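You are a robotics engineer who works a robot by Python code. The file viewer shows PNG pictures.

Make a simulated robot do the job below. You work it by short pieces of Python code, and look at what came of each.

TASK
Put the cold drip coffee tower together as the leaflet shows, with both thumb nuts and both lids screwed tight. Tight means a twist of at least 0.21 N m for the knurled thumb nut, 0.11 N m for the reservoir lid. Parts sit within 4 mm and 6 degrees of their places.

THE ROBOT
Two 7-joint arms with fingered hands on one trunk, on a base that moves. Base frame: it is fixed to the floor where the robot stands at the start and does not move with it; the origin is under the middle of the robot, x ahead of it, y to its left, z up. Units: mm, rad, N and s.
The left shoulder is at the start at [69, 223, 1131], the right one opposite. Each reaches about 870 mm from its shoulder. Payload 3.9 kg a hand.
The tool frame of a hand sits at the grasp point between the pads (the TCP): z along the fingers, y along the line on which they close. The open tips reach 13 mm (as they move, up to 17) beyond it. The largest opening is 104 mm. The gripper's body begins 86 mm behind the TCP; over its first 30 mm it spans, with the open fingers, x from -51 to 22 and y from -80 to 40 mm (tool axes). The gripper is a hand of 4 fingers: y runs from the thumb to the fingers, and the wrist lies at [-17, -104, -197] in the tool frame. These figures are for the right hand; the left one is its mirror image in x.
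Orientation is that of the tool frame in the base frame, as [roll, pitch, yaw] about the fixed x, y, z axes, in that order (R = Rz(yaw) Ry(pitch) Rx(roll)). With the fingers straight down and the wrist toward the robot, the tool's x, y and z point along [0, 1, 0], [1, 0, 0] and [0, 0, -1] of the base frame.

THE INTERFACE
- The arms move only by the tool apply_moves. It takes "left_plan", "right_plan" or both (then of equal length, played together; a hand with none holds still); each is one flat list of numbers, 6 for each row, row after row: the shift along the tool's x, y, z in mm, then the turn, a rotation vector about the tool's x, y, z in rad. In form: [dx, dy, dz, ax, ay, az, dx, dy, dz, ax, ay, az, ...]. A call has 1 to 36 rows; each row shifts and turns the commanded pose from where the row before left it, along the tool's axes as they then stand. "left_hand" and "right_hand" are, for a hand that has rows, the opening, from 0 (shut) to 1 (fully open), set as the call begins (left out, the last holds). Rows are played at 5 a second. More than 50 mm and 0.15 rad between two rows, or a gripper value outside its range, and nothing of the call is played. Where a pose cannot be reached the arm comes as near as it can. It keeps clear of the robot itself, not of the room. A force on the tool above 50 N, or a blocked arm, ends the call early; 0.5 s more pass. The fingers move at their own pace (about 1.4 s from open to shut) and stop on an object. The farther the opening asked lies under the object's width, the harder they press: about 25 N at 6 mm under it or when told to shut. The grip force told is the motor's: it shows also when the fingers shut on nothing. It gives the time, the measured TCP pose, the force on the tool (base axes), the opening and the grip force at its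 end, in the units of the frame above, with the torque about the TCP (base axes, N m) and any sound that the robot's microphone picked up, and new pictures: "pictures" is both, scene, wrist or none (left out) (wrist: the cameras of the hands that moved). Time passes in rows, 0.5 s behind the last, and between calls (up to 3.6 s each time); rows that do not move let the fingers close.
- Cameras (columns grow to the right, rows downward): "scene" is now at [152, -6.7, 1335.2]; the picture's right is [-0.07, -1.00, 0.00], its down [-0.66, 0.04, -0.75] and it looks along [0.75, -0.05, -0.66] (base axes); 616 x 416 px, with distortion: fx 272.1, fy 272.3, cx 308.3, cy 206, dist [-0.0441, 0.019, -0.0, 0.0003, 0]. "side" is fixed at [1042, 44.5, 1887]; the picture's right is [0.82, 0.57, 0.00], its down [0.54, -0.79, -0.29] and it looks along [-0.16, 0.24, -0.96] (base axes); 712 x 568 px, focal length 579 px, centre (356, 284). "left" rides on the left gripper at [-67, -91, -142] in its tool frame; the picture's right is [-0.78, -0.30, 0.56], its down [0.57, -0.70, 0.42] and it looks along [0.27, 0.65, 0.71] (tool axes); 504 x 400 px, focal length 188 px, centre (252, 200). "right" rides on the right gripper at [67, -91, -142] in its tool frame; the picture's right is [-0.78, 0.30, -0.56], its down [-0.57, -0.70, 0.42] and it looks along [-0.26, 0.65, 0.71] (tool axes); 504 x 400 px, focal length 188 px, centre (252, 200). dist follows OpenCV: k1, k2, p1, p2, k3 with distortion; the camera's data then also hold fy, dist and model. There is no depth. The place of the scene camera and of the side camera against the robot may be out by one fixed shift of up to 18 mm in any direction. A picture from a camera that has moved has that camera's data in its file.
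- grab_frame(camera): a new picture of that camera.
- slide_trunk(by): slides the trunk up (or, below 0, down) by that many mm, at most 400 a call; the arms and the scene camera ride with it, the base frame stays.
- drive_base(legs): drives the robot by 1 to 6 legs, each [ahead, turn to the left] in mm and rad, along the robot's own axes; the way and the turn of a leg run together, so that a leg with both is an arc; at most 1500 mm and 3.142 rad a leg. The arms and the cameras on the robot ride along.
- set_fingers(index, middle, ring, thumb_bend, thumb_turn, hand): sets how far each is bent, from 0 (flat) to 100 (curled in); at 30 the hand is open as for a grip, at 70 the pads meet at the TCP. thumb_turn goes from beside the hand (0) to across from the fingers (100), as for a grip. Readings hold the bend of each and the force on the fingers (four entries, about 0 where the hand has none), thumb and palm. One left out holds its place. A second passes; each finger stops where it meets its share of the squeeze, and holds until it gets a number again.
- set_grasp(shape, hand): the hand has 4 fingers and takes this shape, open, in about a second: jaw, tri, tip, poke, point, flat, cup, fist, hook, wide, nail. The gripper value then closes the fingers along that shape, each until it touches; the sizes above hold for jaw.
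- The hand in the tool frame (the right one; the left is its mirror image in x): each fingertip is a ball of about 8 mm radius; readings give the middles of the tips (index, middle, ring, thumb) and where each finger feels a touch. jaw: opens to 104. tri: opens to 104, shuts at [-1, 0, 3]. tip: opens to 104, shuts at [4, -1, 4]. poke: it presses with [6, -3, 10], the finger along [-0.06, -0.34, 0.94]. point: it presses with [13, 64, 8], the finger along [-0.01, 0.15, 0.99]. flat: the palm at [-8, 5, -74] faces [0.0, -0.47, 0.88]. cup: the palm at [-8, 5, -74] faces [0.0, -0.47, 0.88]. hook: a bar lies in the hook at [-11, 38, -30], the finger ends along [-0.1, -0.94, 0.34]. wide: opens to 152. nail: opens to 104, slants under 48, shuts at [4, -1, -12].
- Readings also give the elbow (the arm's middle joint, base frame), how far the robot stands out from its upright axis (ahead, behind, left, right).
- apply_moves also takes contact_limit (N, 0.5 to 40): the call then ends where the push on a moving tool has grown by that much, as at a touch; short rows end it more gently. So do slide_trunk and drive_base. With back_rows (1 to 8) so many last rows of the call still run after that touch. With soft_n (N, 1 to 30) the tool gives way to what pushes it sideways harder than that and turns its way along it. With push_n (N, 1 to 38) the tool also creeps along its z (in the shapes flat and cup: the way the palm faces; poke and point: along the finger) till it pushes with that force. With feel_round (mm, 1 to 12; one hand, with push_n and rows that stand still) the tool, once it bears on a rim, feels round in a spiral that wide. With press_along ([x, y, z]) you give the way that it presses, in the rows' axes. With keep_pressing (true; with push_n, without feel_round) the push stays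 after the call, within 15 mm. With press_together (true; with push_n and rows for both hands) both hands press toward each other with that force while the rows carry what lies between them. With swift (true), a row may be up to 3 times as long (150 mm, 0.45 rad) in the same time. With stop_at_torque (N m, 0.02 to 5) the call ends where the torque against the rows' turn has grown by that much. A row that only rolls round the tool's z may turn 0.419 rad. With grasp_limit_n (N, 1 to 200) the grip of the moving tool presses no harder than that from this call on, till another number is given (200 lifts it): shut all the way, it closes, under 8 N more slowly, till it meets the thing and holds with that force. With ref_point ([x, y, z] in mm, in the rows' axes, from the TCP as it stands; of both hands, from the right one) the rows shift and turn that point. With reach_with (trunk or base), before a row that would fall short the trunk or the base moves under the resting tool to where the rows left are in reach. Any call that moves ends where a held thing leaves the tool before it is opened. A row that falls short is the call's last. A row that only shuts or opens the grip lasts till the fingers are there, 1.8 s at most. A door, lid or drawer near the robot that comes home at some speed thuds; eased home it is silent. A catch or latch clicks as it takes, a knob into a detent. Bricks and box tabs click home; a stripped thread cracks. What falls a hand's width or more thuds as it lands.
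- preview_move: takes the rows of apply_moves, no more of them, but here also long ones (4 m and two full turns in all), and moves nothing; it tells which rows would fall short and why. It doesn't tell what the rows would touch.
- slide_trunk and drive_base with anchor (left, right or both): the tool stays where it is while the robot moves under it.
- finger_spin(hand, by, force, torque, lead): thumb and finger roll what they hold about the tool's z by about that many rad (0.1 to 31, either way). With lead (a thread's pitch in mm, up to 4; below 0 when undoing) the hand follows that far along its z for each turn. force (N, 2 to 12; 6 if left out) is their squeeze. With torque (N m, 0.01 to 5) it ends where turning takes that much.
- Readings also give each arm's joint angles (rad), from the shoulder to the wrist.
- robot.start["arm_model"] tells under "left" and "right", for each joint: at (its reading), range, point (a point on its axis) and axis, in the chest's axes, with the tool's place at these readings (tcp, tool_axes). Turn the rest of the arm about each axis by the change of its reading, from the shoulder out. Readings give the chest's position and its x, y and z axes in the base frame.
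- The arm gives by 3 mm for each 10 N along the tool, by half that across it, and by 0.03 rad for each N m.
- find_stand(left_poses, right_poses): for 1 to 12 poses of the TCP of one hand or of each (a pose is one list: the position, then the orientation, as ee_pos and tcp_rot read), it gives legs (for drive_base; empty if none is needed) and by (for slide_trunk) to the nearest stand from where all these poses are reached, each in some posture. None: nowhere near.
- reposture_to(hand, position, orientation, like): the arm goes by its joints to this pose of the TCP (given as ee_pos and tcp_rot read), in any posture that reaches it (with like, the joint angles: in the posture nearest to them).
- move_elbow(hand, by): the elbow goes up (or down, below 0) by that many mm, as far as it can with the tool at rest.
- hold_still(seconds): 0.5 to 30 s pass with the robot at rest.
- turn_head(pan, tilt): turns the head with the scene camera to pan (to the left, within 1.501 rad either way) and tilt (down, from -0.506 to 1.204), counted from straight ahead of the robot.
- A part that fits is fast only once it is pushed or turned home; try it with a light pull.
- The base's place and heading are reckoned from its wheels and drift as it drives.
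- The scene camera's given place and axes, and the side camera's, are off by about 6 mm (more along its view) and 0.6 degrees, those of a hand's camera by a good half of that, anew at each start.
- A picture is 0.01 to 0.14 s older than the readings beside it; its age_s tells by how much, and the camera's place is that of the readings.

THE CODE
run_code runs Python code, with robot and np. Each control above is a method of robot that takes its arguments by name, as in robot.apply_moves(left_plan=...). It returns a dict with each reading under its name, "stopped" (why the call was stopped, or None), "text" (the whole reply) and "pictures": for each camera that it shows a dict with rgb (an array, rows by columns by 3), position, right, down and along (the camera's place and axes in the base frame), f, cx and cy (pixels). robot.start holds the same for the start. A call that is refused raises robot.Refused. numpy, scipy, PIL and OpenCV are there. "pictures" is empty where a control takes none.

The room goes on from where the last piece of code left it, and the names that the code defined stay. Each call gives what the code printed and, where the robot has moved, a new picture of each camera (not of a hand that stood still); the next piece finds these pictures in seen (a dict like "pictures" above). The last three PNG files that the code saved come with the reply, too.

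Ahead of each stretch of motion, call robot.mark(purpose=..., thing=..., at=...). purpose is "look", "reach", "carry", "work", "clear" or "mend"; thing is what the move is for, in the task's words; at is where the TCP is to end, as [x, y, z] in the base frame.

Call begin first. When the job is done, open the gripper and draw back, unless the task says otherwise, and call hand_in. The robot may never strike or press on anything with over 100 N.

Request:
begin()

```text
The code runs in /workdir/runs/start0.
t: 0.0
left_ee_pos: [435.6, 554.6, 879.3]
left_tcp_rot: [3.14, 0.0, 1.571]
left_contact_force: [-0.3, 0.3, 0.3]
left_ft_torque: [-0.01, 0.0, -0.02]
left_grip_width: 103.4
left_gripper_force: 0.1
left_shape: jaw
left_bend: [30.0, 30.0, 30.0, 30.0, 98.0]
left_finger forces: [0.0, 0.0, 0.0, 0.0, 0.0, 0.0]
left_fingertips: [[-11.9, 58.7, 2.9], [10.9, 59.7, 4.1], [35.2, 60.0, -0.3], [-0.2, -59.9, 1.1]]
left_joint angles: [-0.07, 0.613, 0.654, 1.965, 0.85, -1.578, -0.258]
left_elbow: [71.0, 404.8, 902.0]
right_ee_pos: [460.0, -168.3, 925.2]
right_tcp_rot: [-3.141, -0.002, 1.571]
right_contact_force: [-0.8, 0.2, 0.6]
right_ft_torque: [0.01, 0.02, 0.04]
right_grip_width: 103.9
right_gripper_force: 0.1
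right_shape: jaw
right_bend: [30.0, 30.0, 30.0, 30.0, 98.0]
right_finger forces: [0.0, 0.0, 0.0, 0.0, 0.0, 0.0]
right_fingertips: [[12.5, 58.7, 3.1], [-11.3, 60.0, 3.9], [-35.1, 59.4, 0.1], [0.8, -59.9, 1.0]]
right_joint angles: [0.152, 0.03, -0.319, 2.407, -0.157, -1.923, 0.279]
right_elbow: [144.1, -217.3, 848.1]
trunk travel left (down, up): [-583.0, 357.0]
robot x, y, heading: [-1.6, 1.6, 0.003]
stands out: [536.0, 235.0, 614.0, 286.0]
chest position: [-0.9, 0.6, 1130.1]
chest axes: [[1.0, 0.0, -0.0001], [0.0, 1.0, -0.0001], [0.0001, 0.0001, 1.0]]
head pan, tilt: [-0.068, 0.721]
at 0 s; pictures: scene, right, left, side
```

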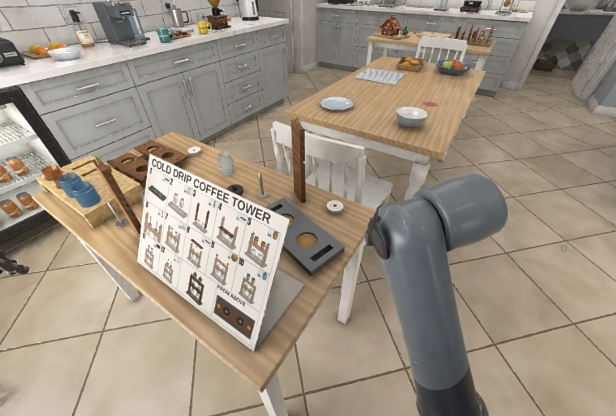

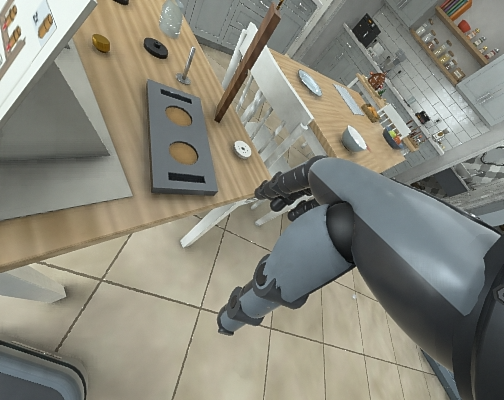

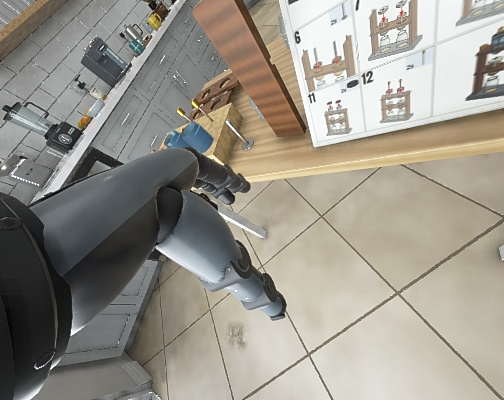

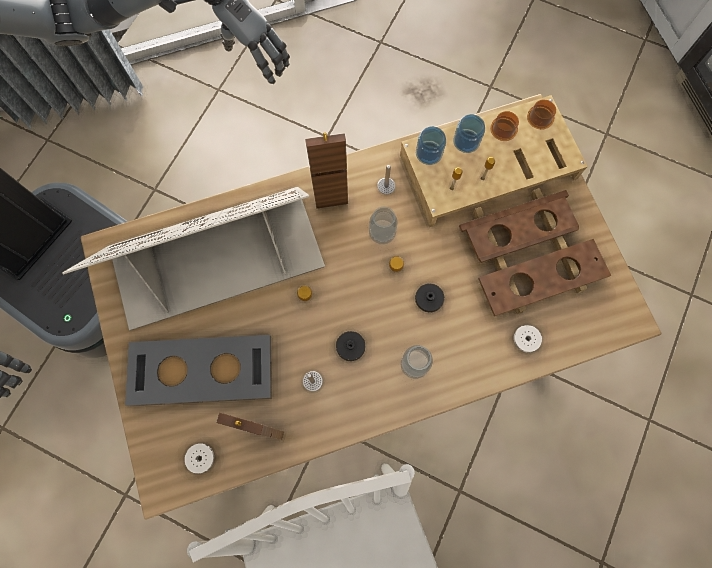

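```python
from PIL import Image
import cv2, os
print(os.getcwd())
P=robot.start['pictures']
for k,v in P.items():
    print(k,{a:b for a,b in v.items() if a!='rgb'})
def crop(img,box,s,name):
    im=Image.fromarray(np.asarray(img).astype(np.uint8)).crop(box)
    im=im.resize((int(im.width*s),int(im.height*s)),Image.BICUBIC); im.save(name)
crop(P['scene']['rgb'],(120,140,300,360),6,'a.png')
crop(P['side']['rgb'],(60,80,680,540),2.5,'b.png')
crop(P['left']['rgb'],(270,0,504,160),5,'c.png')
print(robot.start.keys())
print(robot.start['arm_model'])
```

```text
/workdir/runs/start0
scene {'position': array([ 152. ,   -6.7, 1335.2]), 'right': array([-6.720e-02, -9.977e-01,  1.000e-04]), 'down': array([-0.6585,  0.0443, -0.7513]), 'along': array([ 0.7496, -0.0506, -0.66  ]), 'f': 272.1, 'cx': 308.3, 'cy': 206.0, 'fy': 272.3, 'dist': array([-0.0441,  0.019 , -0.    ,  0.0003,  0.    ]), 'model': 'radial', 'age_s': 0.028}
right {'position': array([ 367.9, -100.5, 1066.4]), 'right': array([ 0.2974, -0.7751,  0.5574]), 'down': array([-0.7002, -0.574 , -0.4246]), 'along': array([ 0.6491, -0.264 , -0.7134]), 'f': 187.9, 'cx': 252.0, 'cy': 200.0, 'age_s': 0.04}
left {'position': array([ 344.2,  488.8, 1019.2]), 'right': array([-0.296, -0.776, -0.557]), 'down': array([-0.7015,  0.5724, -0.4246]), 'along': array([ 0.6483,  0.265 , -0.7138]), 'f': 187.9, 'cx': 252.0, 'cy': 200.0, 'age_s': 0.025}
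side {'position': array([1042. ,   44.5, 1887. ]), 'right': array([0.8241, 0.5665, 0.    ]), 'down': array([ 0.5426, -0.7894, -0.2873]), 'along': array([-0.1627,  0.2367, -0.9579]), 'f': 578.9, 'cx': 356.0, 'cy': 284.0, 'age_s': 0.106}
dict_keys(['stopped', 'text', 't', 'left_ee_pos', 'left_tcp_rot', 'left_contact_force', 'left_ft_torque', 'left_grip_width', 'left_gripper_force', 'left_shape', 'left_bend', 'left_finger forces', 'left_fingertips', 'left_joint angles', 'left_elbow', 'right_ee_pos', 'right_tcp_rot', 'right_contact_force', 'right_ft_torque', 'right_grip_width', 'right_gripper_force', 'right_shape', 'right_bend', 'right_finger forces', 'right_fingertips', 'right_joint angles', 'right_elbow', 'trunk travel left (down, up)', 'robot x, y, heading', 'stands out', 'chest position', 'chest axes', 'head pan, tilt', 'pictures', 'arm_model'])
{'left': {'at': [-0.07034, 0.61209, 0.65502, 1.96594, 0.85015, -1.57795, -0.25761], 'range': [[-1.15192, 2.96706], [-0.40143, 2.56563], [-2.56563, 2.56563], [0.03491, 2.51327], [-2.86234, 2.86234], [-2.00713, 2.00713], [-3.00197, 3.00197]], 'point': [[69.9, 153.4, 0.1], [68.4, 222.9, 0.2], [62.6, 272.7, -70.6], [73.1, 404.2, -227.0], [164.2, 453.7, -181.9], [329.7, 572.2, -55.1], [362.8, 572.2, -99.0]], 'axis': [[0.0, -0.9553, -0.2956], [0.9975, 0.0208, -0.0669], [0.0667, -0.574, 0.8162], [0.5907, -0.6365, -0.4959], [-0.7679, -0.2546, -0.5879], [0.2034, -0.9671, 0.153], [-0.6019, -0.0002, 0.7986]], 'slides': [False, False, False, False, False, False, False], 'tcp': [434.1, 555.5, -251.7], 'tool_axes': [[-0.0001, 1.0, 0.0003], [1.0, 0.0001, 0.0001], [0.0001, 0.0003, -1.0]]}, 'right': {'at': [0.15254, 0.03037, -0.31922, 2.40629, -0.15778, -1.9237, 0.27943], 'range': [[-1.15192, 2.96706], [-0.40143, 2.56563], [-2.56563, 2.56563], [0.03491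, 2.51327], [-2.86234, 2.86234], [-2.00713, 2.00713], [-3.00197, 3.00197]], 'point': [[69.9, -153.7, 0.1], [73.0, -223.1, 0.3], [85.7, -225.5, -85.5], [142.9, -220.3, -281.9], [222.2, -184.8, -209.5], [354.5, -184.0, -9.5], [387.6, -183.9, -53.5]], 'axis': [[0.0, -0.9554, 0.2954], [-0.9884, -0.0449, -0.1452], [0.1465, -0.027, -0.9888], [0.3486, -0.9341, 0.0772], [0.5123, 0.2588, 0.8189], [0.2209, -0.9611, 0.1656], [0.6017, 0.0007, -0.7987]], 'slides': [False, False, False, False, False, False, False], 'tcp': [458.9, -167.0, -206.1], 'tool_axes': [[-0.0006, 1.0, 0.0004], [1.0, 0.0006, -0.0001], [-0.0001, 0.0004, -1.0]]}}
at 0 s; pictures: a.png, b.png, c.png
```

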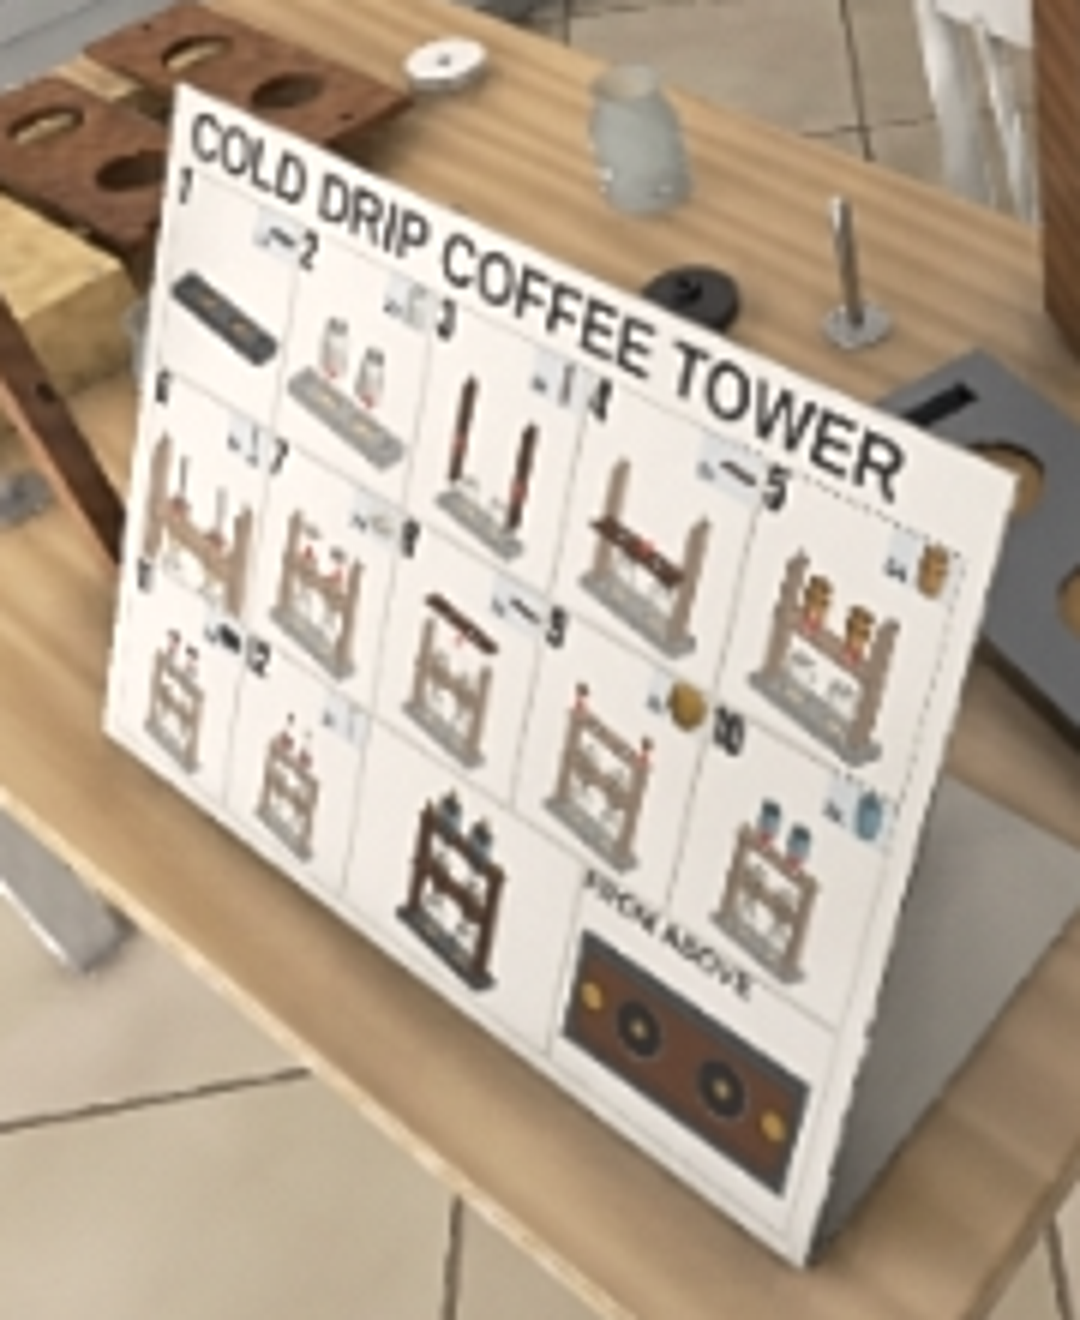

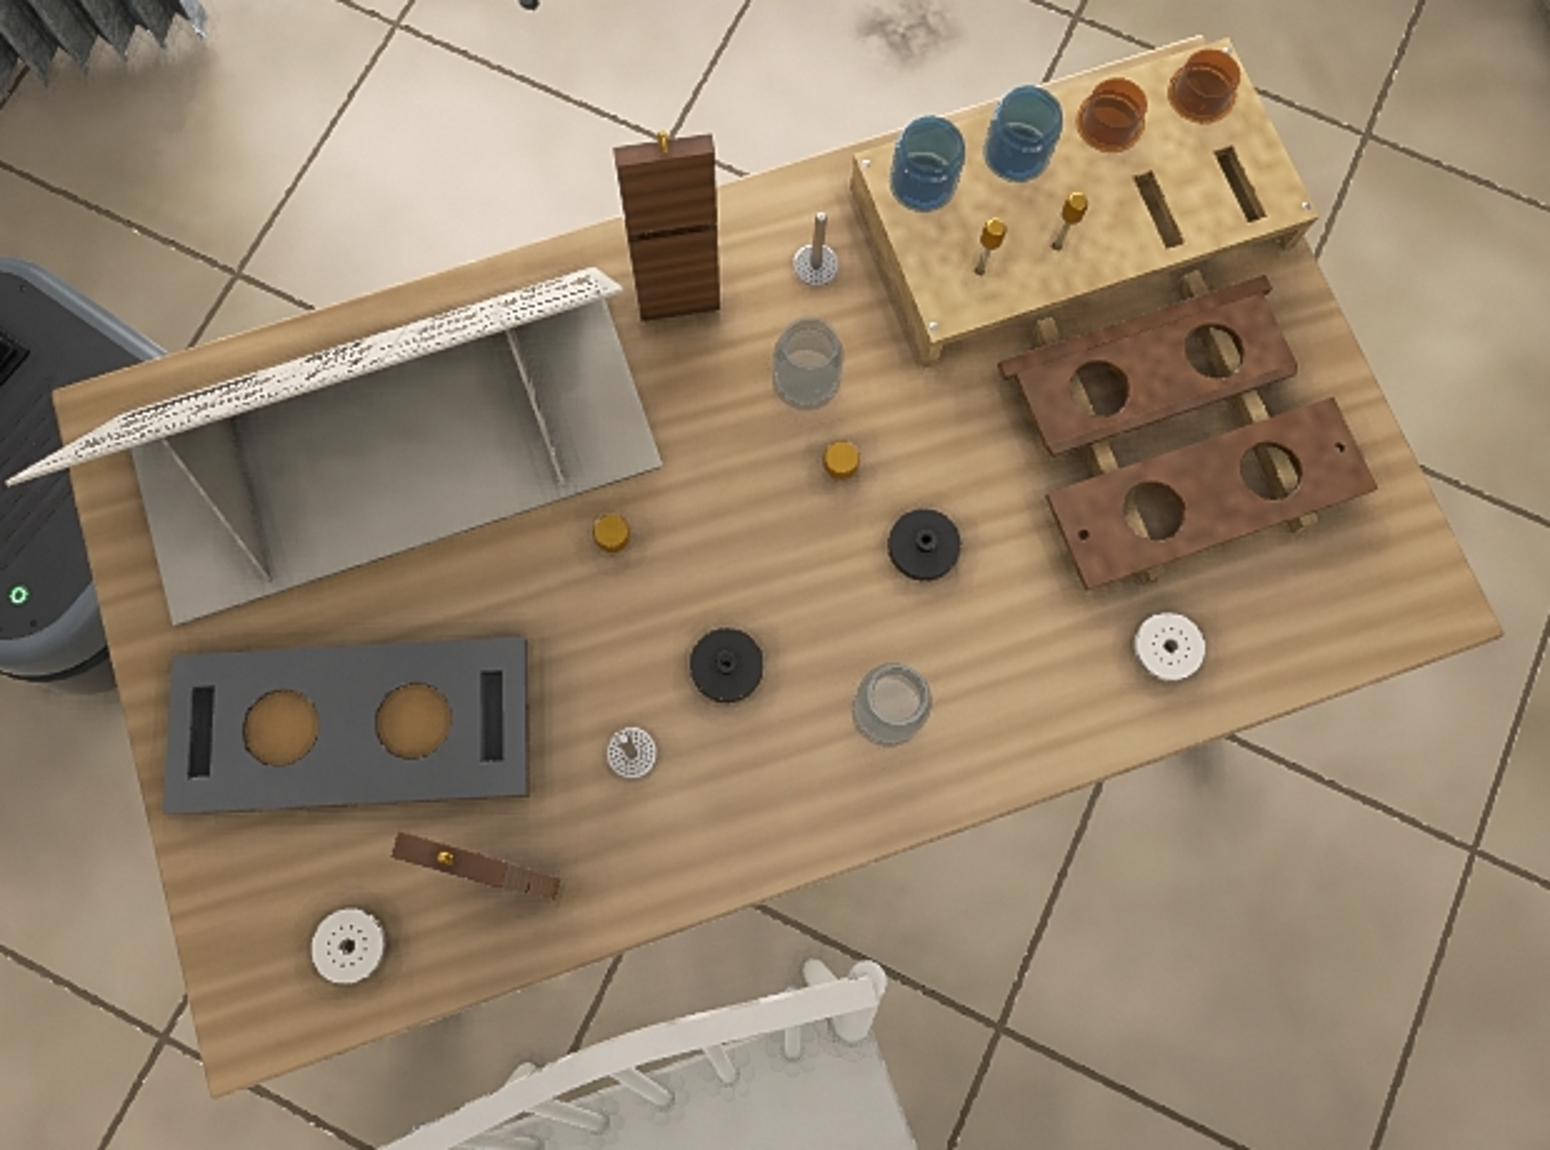

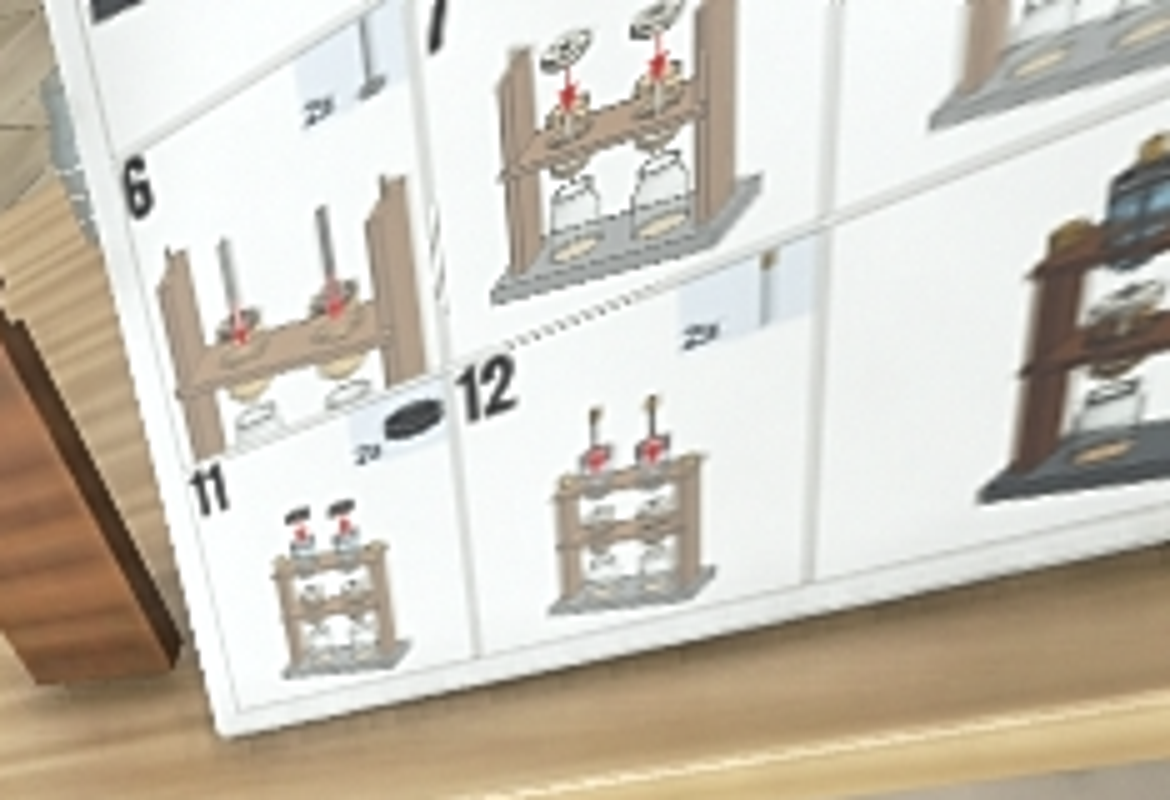

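```python
import time
from scipy.spatial.transform import Rotation as Rot
np.set_printoptions(precision=3,suppress=True,linewidth=160)
def camR(c): return np.array([c['right'],c['down'],c['along']],float)
def Kd(c):
    K=np.array([[c['f'],0,c['cx']],[0,c.get('fy',c['f']),c['cy']],[0,0,1.]]); d=np.array(c.get('dist',np.zeros(5)),float); return K,d
def ray(c,uv):
    K,d=Kd(c); p=cv2.undistortPoints(np.array([[uv]],float),K,d)[0,0]
    v=camR(c).T@np.array([p[0],p[1],1.]); return np.array(c['position'],float),v/np.linalg.norm(v)
def onz(c,uv,z):
    o,v=ray(c,uv); return o+v*(z-o[2])/v[2]
def proj(c,X):
    X=np.atleast_2d(np.array(X,float)); K,d=Kd(c)
    Y=(X-np.array(c['position']))@camR(c).T
    return cv2.projectPoints(Y,np.zeros(3),np.zeros(3),K,d)[0][:,0]
def tri(obs):
    A=np.zeros((3,3));b=np.zeros(3);R=[]
    for c,uv in obs:
        o,v=ray(c,uv);M=np.eye(3)-np.outer(v,v);A+=M;b+=M@o;R.append((o,M))
    X=np.linalg.solve(A,b); return X,[round(float(np.linalg.norm(M@(X-o))),1) for o,M in R]
g=robot.grab_frame(camera='side'); print(g.keys()); print(g['text'])
def avg(cam,n=6):
    L=[]
    for i in range(n):
        c=robot.grab_frame(camera=cam)['pictures'][cam]; L.append(c['rgb'].astype(float))
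    c=dict(c); c['rgb']=np.mean(L,0); c['sd']=np.std(L,0).mean(); return c
t=time.time()
S0=avg('side'); C0=avg('scene'); L0=avg('left'); R0=avg('right')
print(time.time()-t,[c['sd'] for c in (S0,C0,L0,R0)])
print(robot.grab_frame(camera='side')['text'])
```

```text
dict_keys(['stopped', 'text', 'taken', 'pictures'])
taken
23.5495822429657 [np.float64(0.6634752512102341), np.float64(0.7032636166170279), np.float64(4.03117076492707), np.float64(8.04760455359281)]
taken
at 0 s; pictures: none, as the robot has not moved
```

```python
def crop(img,box,s,name,grid=None,pts=None,gain=None):
    if isinstance(img,dict): img=img['rgb']
    a=np.asarray(img,float)
    if gain: a=255*(a/255)**gain
    a=np.clip(a,0,255).astype(np.uint8)
    x0,y0,x1,y1=box
    M=np.array([[s,0,-x0*s],[0,s,-y0*s]],float)  # pixel centre (x0,y0) -> (0,0)
    im=cv2.warpAffine(a,M,(int((x1-x0)*s),int((y1-y0)*s)),flags=cv2.INTER_CUBIC)
    if grid:
        for x in range(int(np.ceil(x0/grid)*grid),int(x1),grid):
            X=int((x-x0)*s); cv2.line(im,(X,0),(X,8),(255,255,0),1); cv2.putText(im,str(x),(X+2,20),0,0.4,(255,255,0),1)
            for y in range(int(np.ceil(y0/grid)*grid),int(y1),grid):
                cv2.circle(im,(X,int((y-y0)*s)),1,(0,255,255),-1)
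        for y in range(int(np.ceil(y0/grid)*grid),int(y1),grid):
            Y=int((y-y0)*s); cv2.line(im,(0,Y),(8,Y),(255,255,0),1); cv2.putText(im,str(y),(10,Y+4),0,0.4,(255,255,0),1)
    if pts is not None:
        for p in np.atleast_2d(pts):
            if np.all(np.isfinite(p)) and np.abs(p).max()<5000: cv2.circle(im,(int(round((p[0]-x0)*s)),int(round((p[1]-y0)*s))),1,(255,0,0),-1)
    if name: Image.fromarray(im).save(name)
    return im
crop(S0,(390,85,630,325),5,'a.png',grid=20)
crop(S0,(110,310,350,500),6,'b.png',grid=20)
crop(C0,(20,110,380,300),4,'c.png',grid=20)
```

```text
at 0 s; pictures: a.png, b.png, c.png
```

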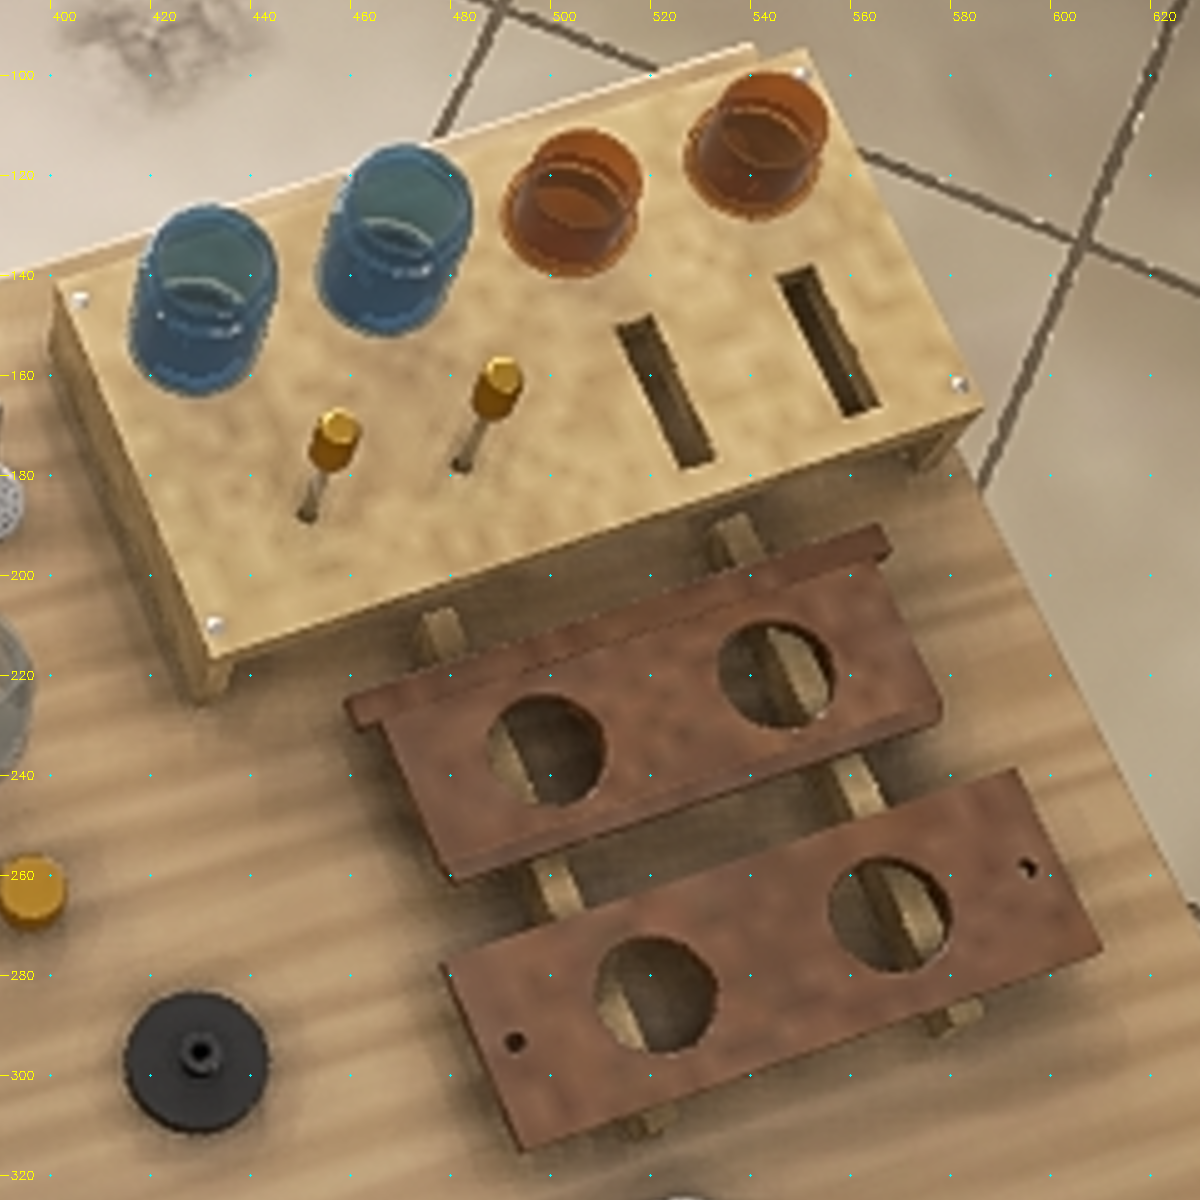

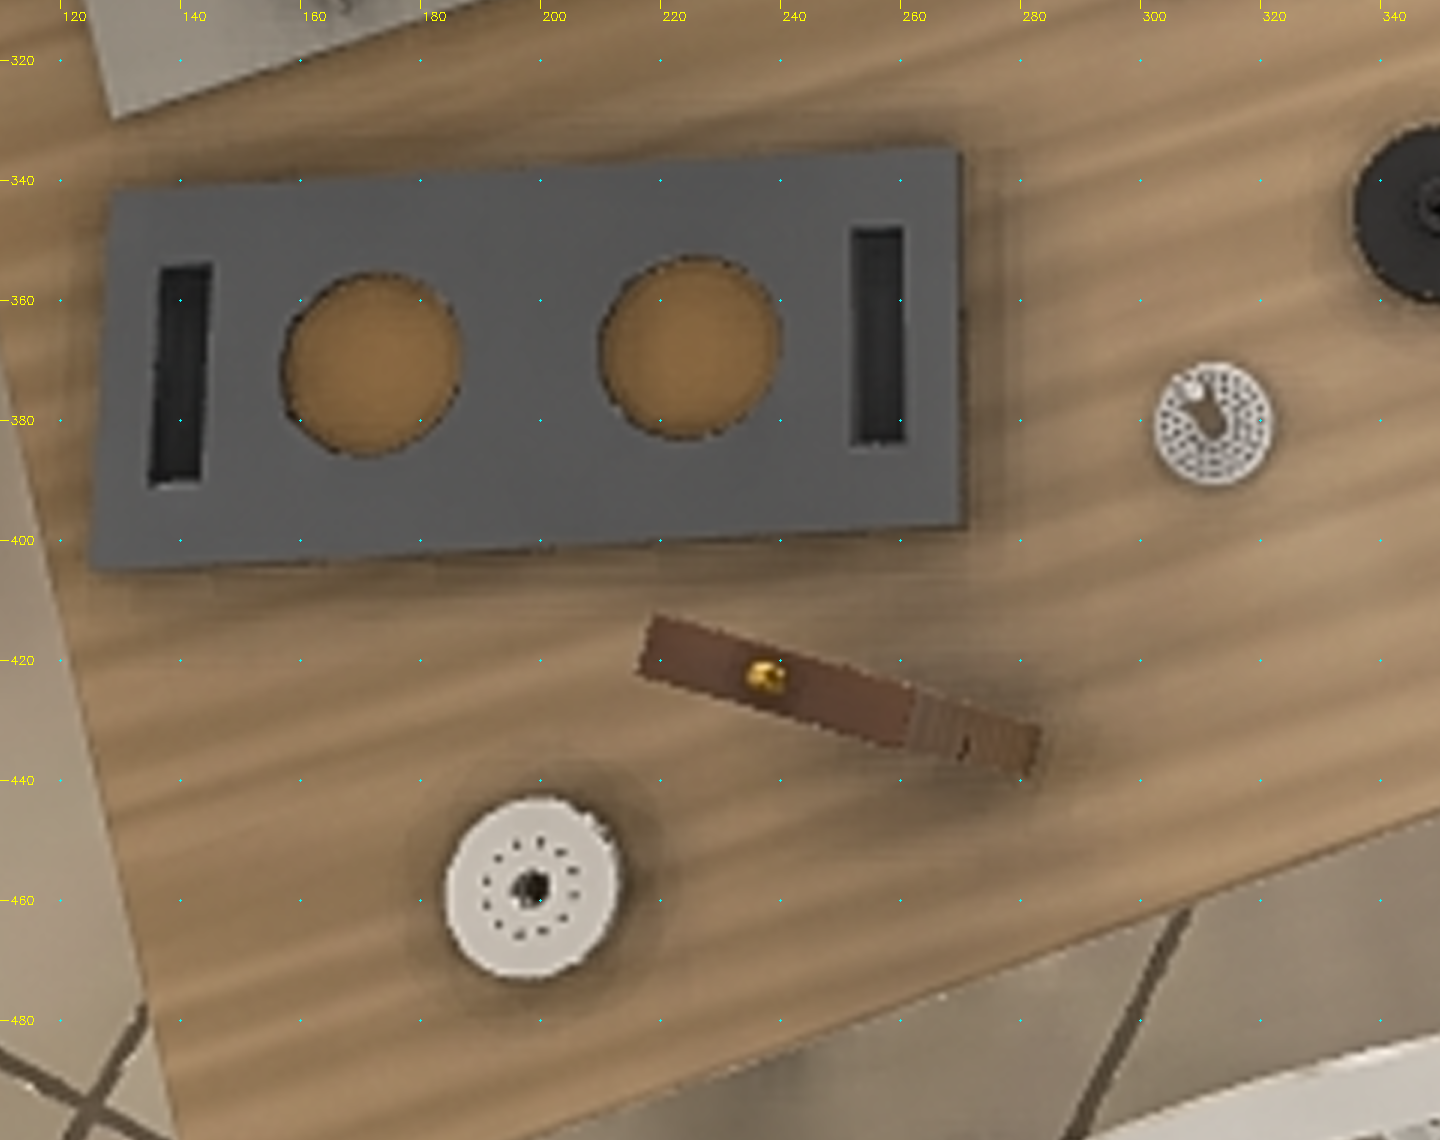

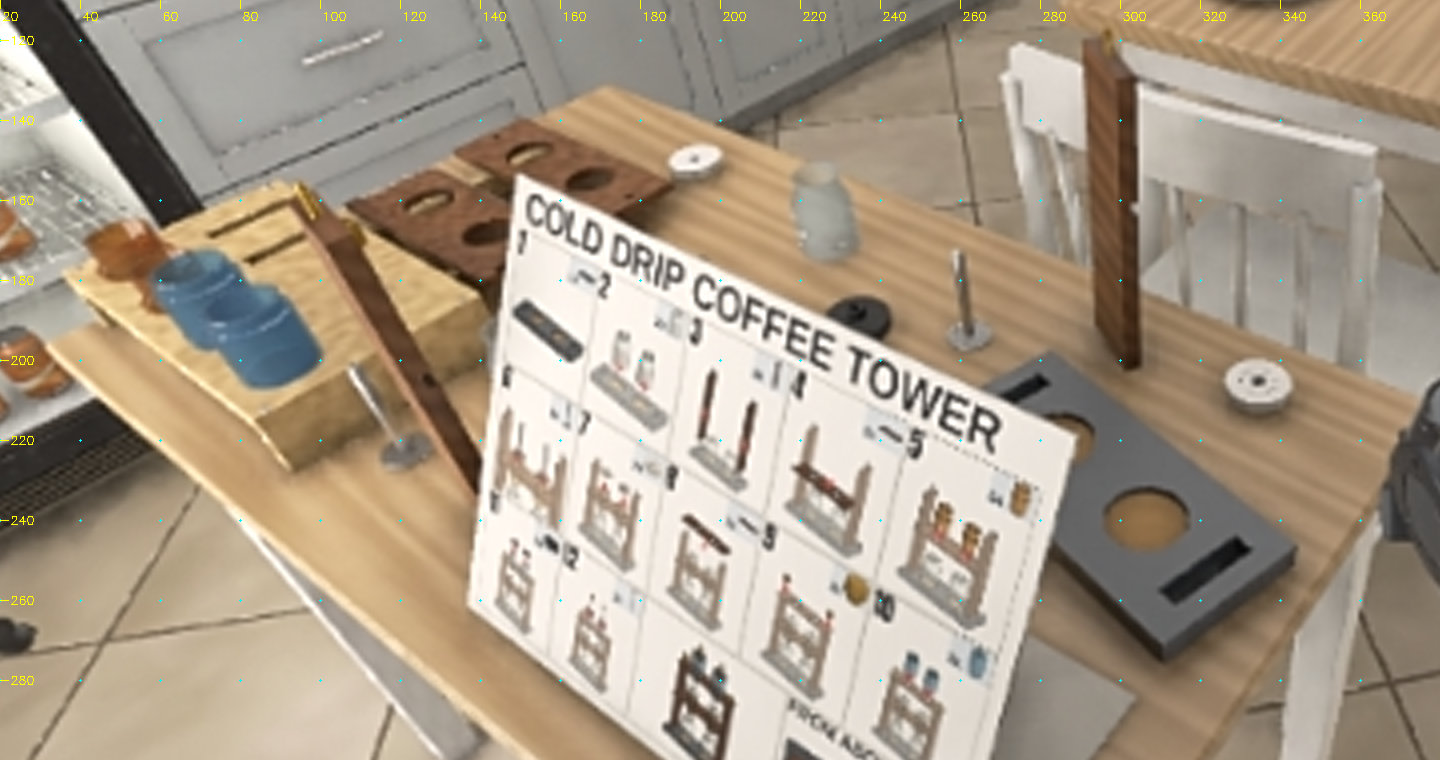

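```python
R0=avg('right',12)
crop(R0,(70,0,290,220),6,'a.png',grid=20)
crop(L0,(150,0,350,200),6,'b.png',grid=20)
crop(C0,(200,140,400,400),5,'c.png',grid=20)
```

```text
at 0 s; pictures: a.png, b.png, c.png
```

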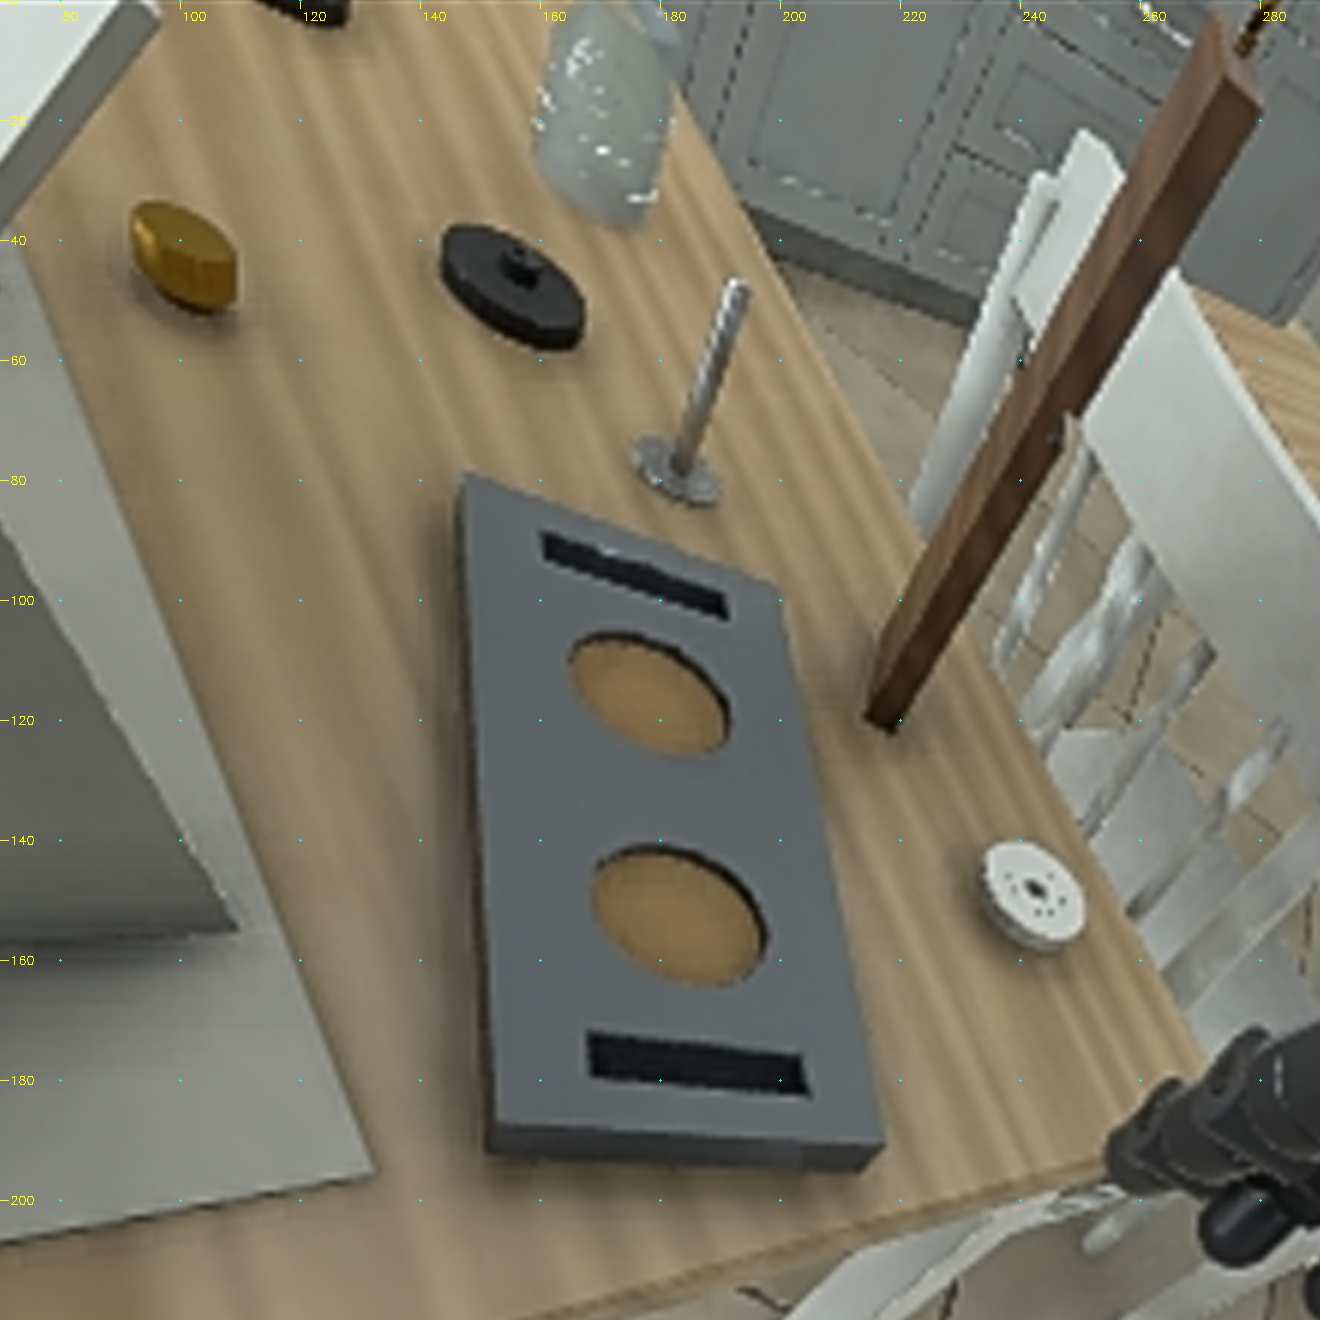

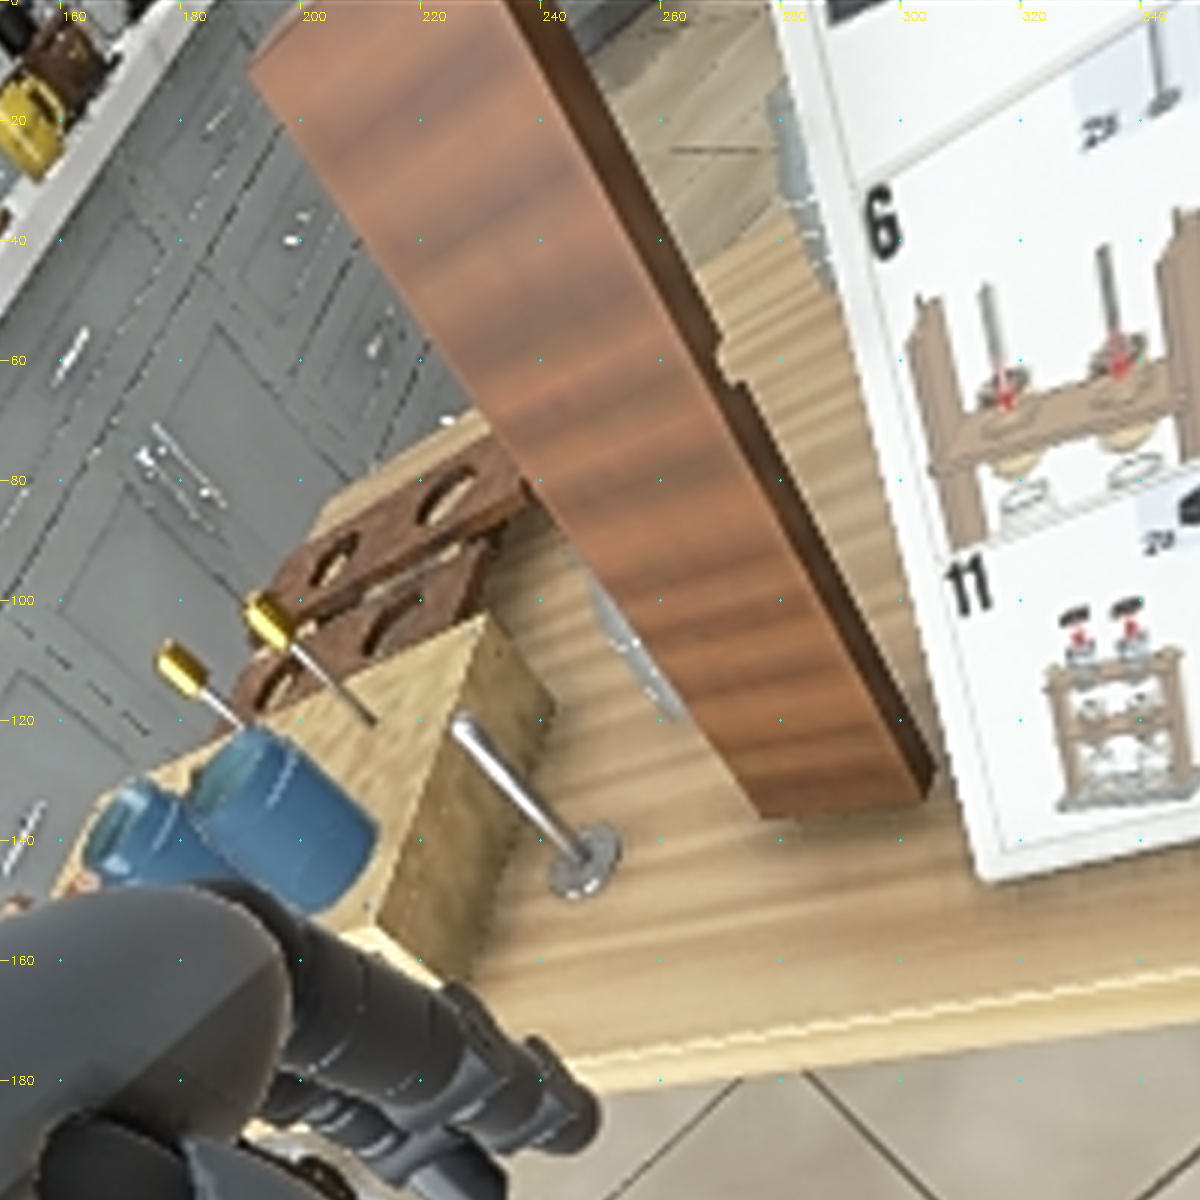

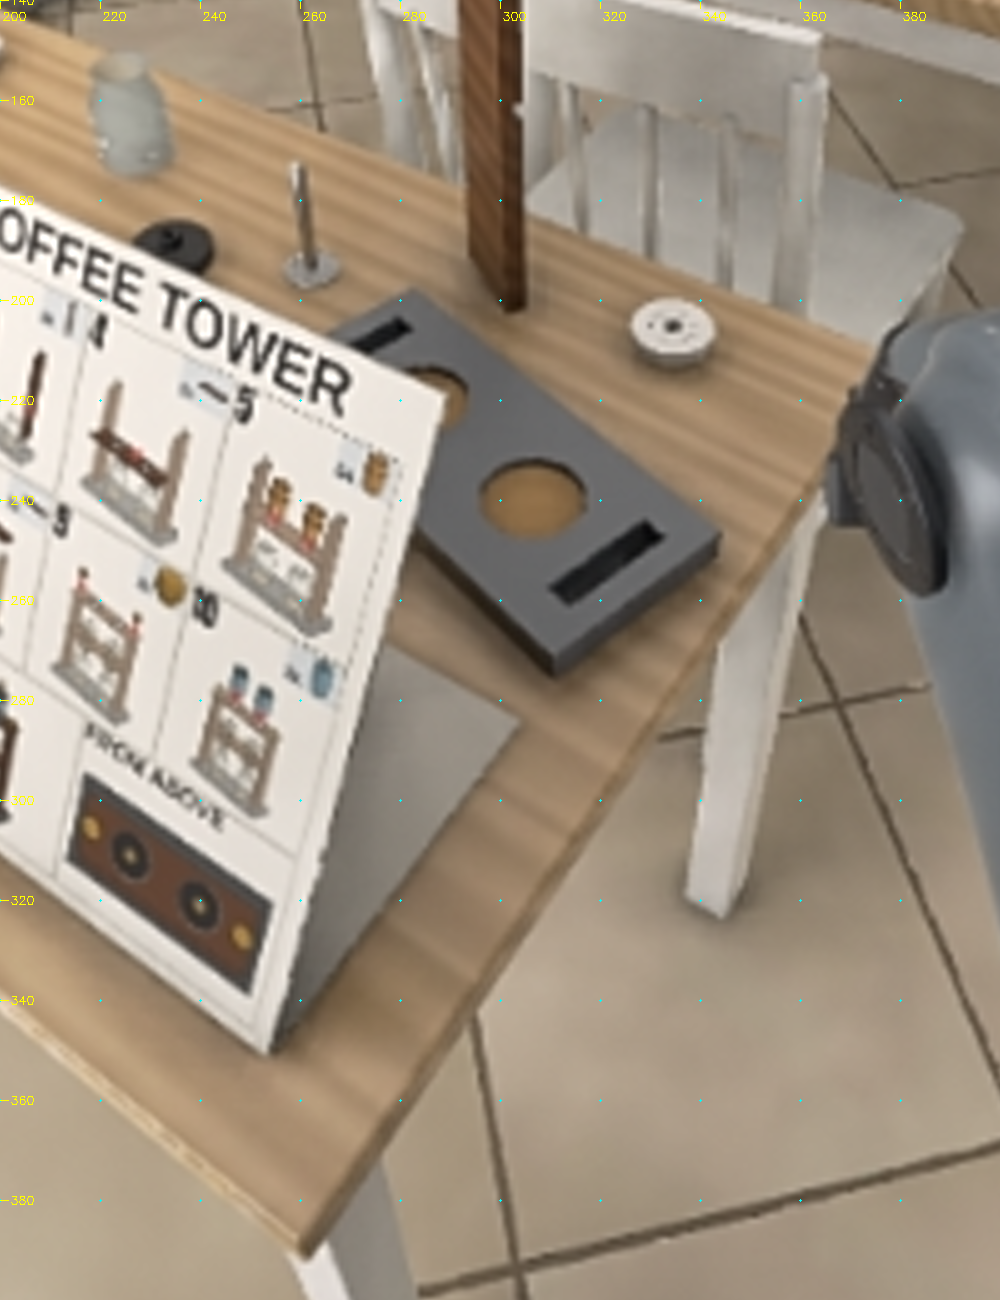

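```python
def px(box,s,x,y): return (box[0]+x/s,box[1]+y/s)
bS=(110,310);bR=(70,0);bC=(200,140);bL=(150,0)
obs={
'baseA':[(S0,px(bS,6,112,191)),(R0,px(bR,6,495,1122)),(C0,px(bC,5,558,657))],
'baseB':[(S0,px(bS,6,88,569)),(R0,px(bR,6,885,1143)),(C0,px(bC,5,722,535))],
'baseC':[(S0,px(bS,6,964,526)),(R0,px(bR,6,779,586)),(C0,px(bC,5,413,287))],
'baseD':[(S0,px(bS,6,958,148)),(R0,px(bR,6,467,471))],
'disc1':[(S0,px(bS,6,530,888)),(R0,px(bR,6,1036,889)),(C0,px(bC,5,673,326))],
'filt1top':[(S0,px(bS,6,1192,389)),(R0,px(bR,6,738,286)),(C0,px(bC,5,298,167))],
'filt1':[(S0,px(bS,6,1214,424)),(R0,px(bR,6,678,471)),(C0,px(bC,5,312,269))],
'standc':[(S0,px(bS,6,113,119)),(R0,px(bR,6,375,1171)),(C0,px(bC,5,523,720))],
'filt2':[(S0,(386.2,186)),(L0,px(bL,6,585,860)),(C0,px((20,110),4,405,452))],
'filt2top':[(S0,(388.4,166.4)),(L0,px(bL,6,463,722)),(C0,px((20,110),4,353,370))],
'nut1':[(S0,(304.4,292.6)),(R0,px(bR,6,188,235))],
'post1stud':[(S0,px(bS,6,762,675)),(C0,px((20,110),4,1108,32))],
'tabc':[(S0,(81.5,236.4)),(C0,px(bC,5,309,1248))],
}
for k,o in obs.items():
    print(k,*tri(o),'| w/o side:',tri(o[1:]) if len(o)>2 else '', '| side+wrist',tri(o[:2])[0])
```

```text
baseA [547.141 -37.549 757.915] [8.1, 8.7, 9.4] | w/o side: (array([529.286, -43.552, 786.754]), [7.0, 7.0]) | side+wrist [543.548 -34.884 745.972]
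baseB [ 621.176 -133.727  758.03 ] [6.8, 7.6, 8.2] | w/o side: (array([ 592.363, -131.039,  793.946]), [6.8, 6.8]) | side+wrist [ 618.603 -132.804  749.452]
baseC [845.843  35.106 755.112] [7.7, 9.0, 9.8] | w/o side: (array([876.616,  36.413, 732.781]), [7.7, 7.7]) | side+wrist [843.523  37.349 746.168]
baseD [768.176 135.516 746.113] [5.9, 5.9] | w/o side:  | side+wrist [768.176 135.516 746.113]
disc1 [ 798.808 -131.56   751.716] [7.6, 8.9, 10.2] | w/o side: (array([ 877.779, -146.142,  688.002]), [6.6, 6.6]) | side+wrist [ 796.406 -130.311  742.478]
filt1top [891.002 107.558 822.847] [8.0, 9.2, 10.8] | w/o side: (array([915.369, 110.075, 809.02 ]), [8.4, 8.4]) | side+wrist [888.597 110.949 813.931]
filt1 [891.103 107.529 737.583] [8.3, 9.3, 10.6] | w/o side: (array([912.813, 109.097, 722.401]), [8.6, 8.6]) | side+wrist [889.046 110.965 728.   ]
standc [523.765 -19.72  740.193] [8.0, 9.0, 8.6] | w/o side: (array([511.593, -26.123, 762.931]), [7.0, 7.0]) | side+wrist [519.807 -17.306 727.536]
filt2 [778.608 543.576 739.447] [6.0, 5.9, 8.2] | w/o side: (array([794.461, 547.518, 727.008]), [4.5, 4.5]) | side+wrist [774.232 546.803 736.776]
filt2top [778.489 543.973 823.71 ] [7.6, 6.7, 8.7] | w/o side: (array([795.549, 547.542, 812.752]), [4.4, 4.4]) | side+wrist [773.309 547.461 820.831]
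nut1 [774.108 247.125 745.288] [5.0, 5.0] | w/o side:  | side+wrist [774.108 247.125 745.288]
post1stud [ 872.05   -18.619 1024.731] [5.5, 5.5] | w/o side:  | side+wrist [ 872.05   -18.619 1024.731]
tabc [308.355  78.11  739.114] [7.0, 7.0] | w/o side:  | side+wrist [308.355  78.11  739.114]
at 0 s; pictures: none, as the robot has not moved
```

```python
def ortho(c,z,x0,x1,y0,y1,res,name=None,grid=100,T=None):
    # picture: right=+x, up=+y ; T: optional (origin, angle) of plan frame
    xs=np.arange(x0,x1,res); ys=np.arange(y1,y0,-res)
    X,Y=np.meshgrid(xs,ys); Pn=np.stack([X.ravel(),Y.ravel(),np.full(X.size,z)],1)
    if T is not None:
        o,a=T; ca,sa=np.cos(a),np.sin(a); Pn[:,:2]=Pn[:,:2]@np.array([[ca,sa],[-sa,ca]])+np.array(o)[:2]
    Yc=(Pn-np.array(c['position']))@camR(c).T
    K,d=Kd(c); zc=np.where(Yc[:,2]>1,Yc[:,2],np.nan); xn=Yc[:,0]/zc; yn=Yc[:,1]/zc; r2=xn*xn+yn*yn
    f=1+d[0]*r2+d[1]*r2*r2+d[4]*r2**3
    u=K[0,0]*(xn*f+2*d[2]*xn*yn+d[3]*(r2+2*xn*xn))+K[0,2]; v=K[1,1]*(yn*f+d[2]*(r2+2*yn*yn)+2*d[3]*xn*yn)+K[1,2]
    u=np.nan_to_num(u,nan=-99);v=np.nan_to_num(v,nan=-99)
    im=cv2.remap(np.clip(c['rgb'],0,255).astype(np.uint8),u.reshape(X.shape).astype(np.float32),v.reshape(X.shape).astype(np.float32),cv2.INTER_CUBIC)
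    if grid:
        for x in range(int(np.ceil(x0/grid)*grid),int(x1),grid):
            cv2.putText(im,str(x),(int((x-x0)/res),12),0,0.4,(255,255,0),1)
            for y in range(int(np.ceil(y0/grid)*grid),int(y1),grid):
                cv2.circle(im,(int(round((x-x0)/res)),int(round((y1-y)/res))),1,(0,255,255),-1)
        for y in range(int(np.ceil(y0/grid)*grid),int(y1),grid):
            cv2.putText(im,str(y),(0,int((y1-y)/res)+4),0,0.4,(255,255,0),1)
    if name: Image.fromarray(im).save(name)
    return im
for uv in [(81.5,236.4),(145,519),(661,333.5),(540.5,93.5)]: print(onz(S0,uv,733))
ortho(S0,733,100,1600,-500,1200,1.3,'a.png')
ortho(S0,0,-700,2300,-900,2300,2.5,'b.png',200)
ortho(C0,0,-200,3000,-2000,2400,3.5,'c.png',200)
for uv in [(120,215),(122,260),(100,345),(67,318),(60,185),(60,351)]: print(onz(S0,uv,250))
```

```text
[303.26   85.246 733.   ]
[ 781.235 -267.197  733.   ]
[1415.383  593.82   733.   ]
[936.93 949.43 733.  ]
[ 43.601 221.456 250.   ]
[145.086 114.479 250.   ]
[ 263.473 -116.185  250.   ]
[ 131.379 -110.795  250.   ]
[-177.267  192.28   250.   ]
[ 181.054 -193.865  250.   ]
at 0 s; pictures: a.png, b.png, c.png
```

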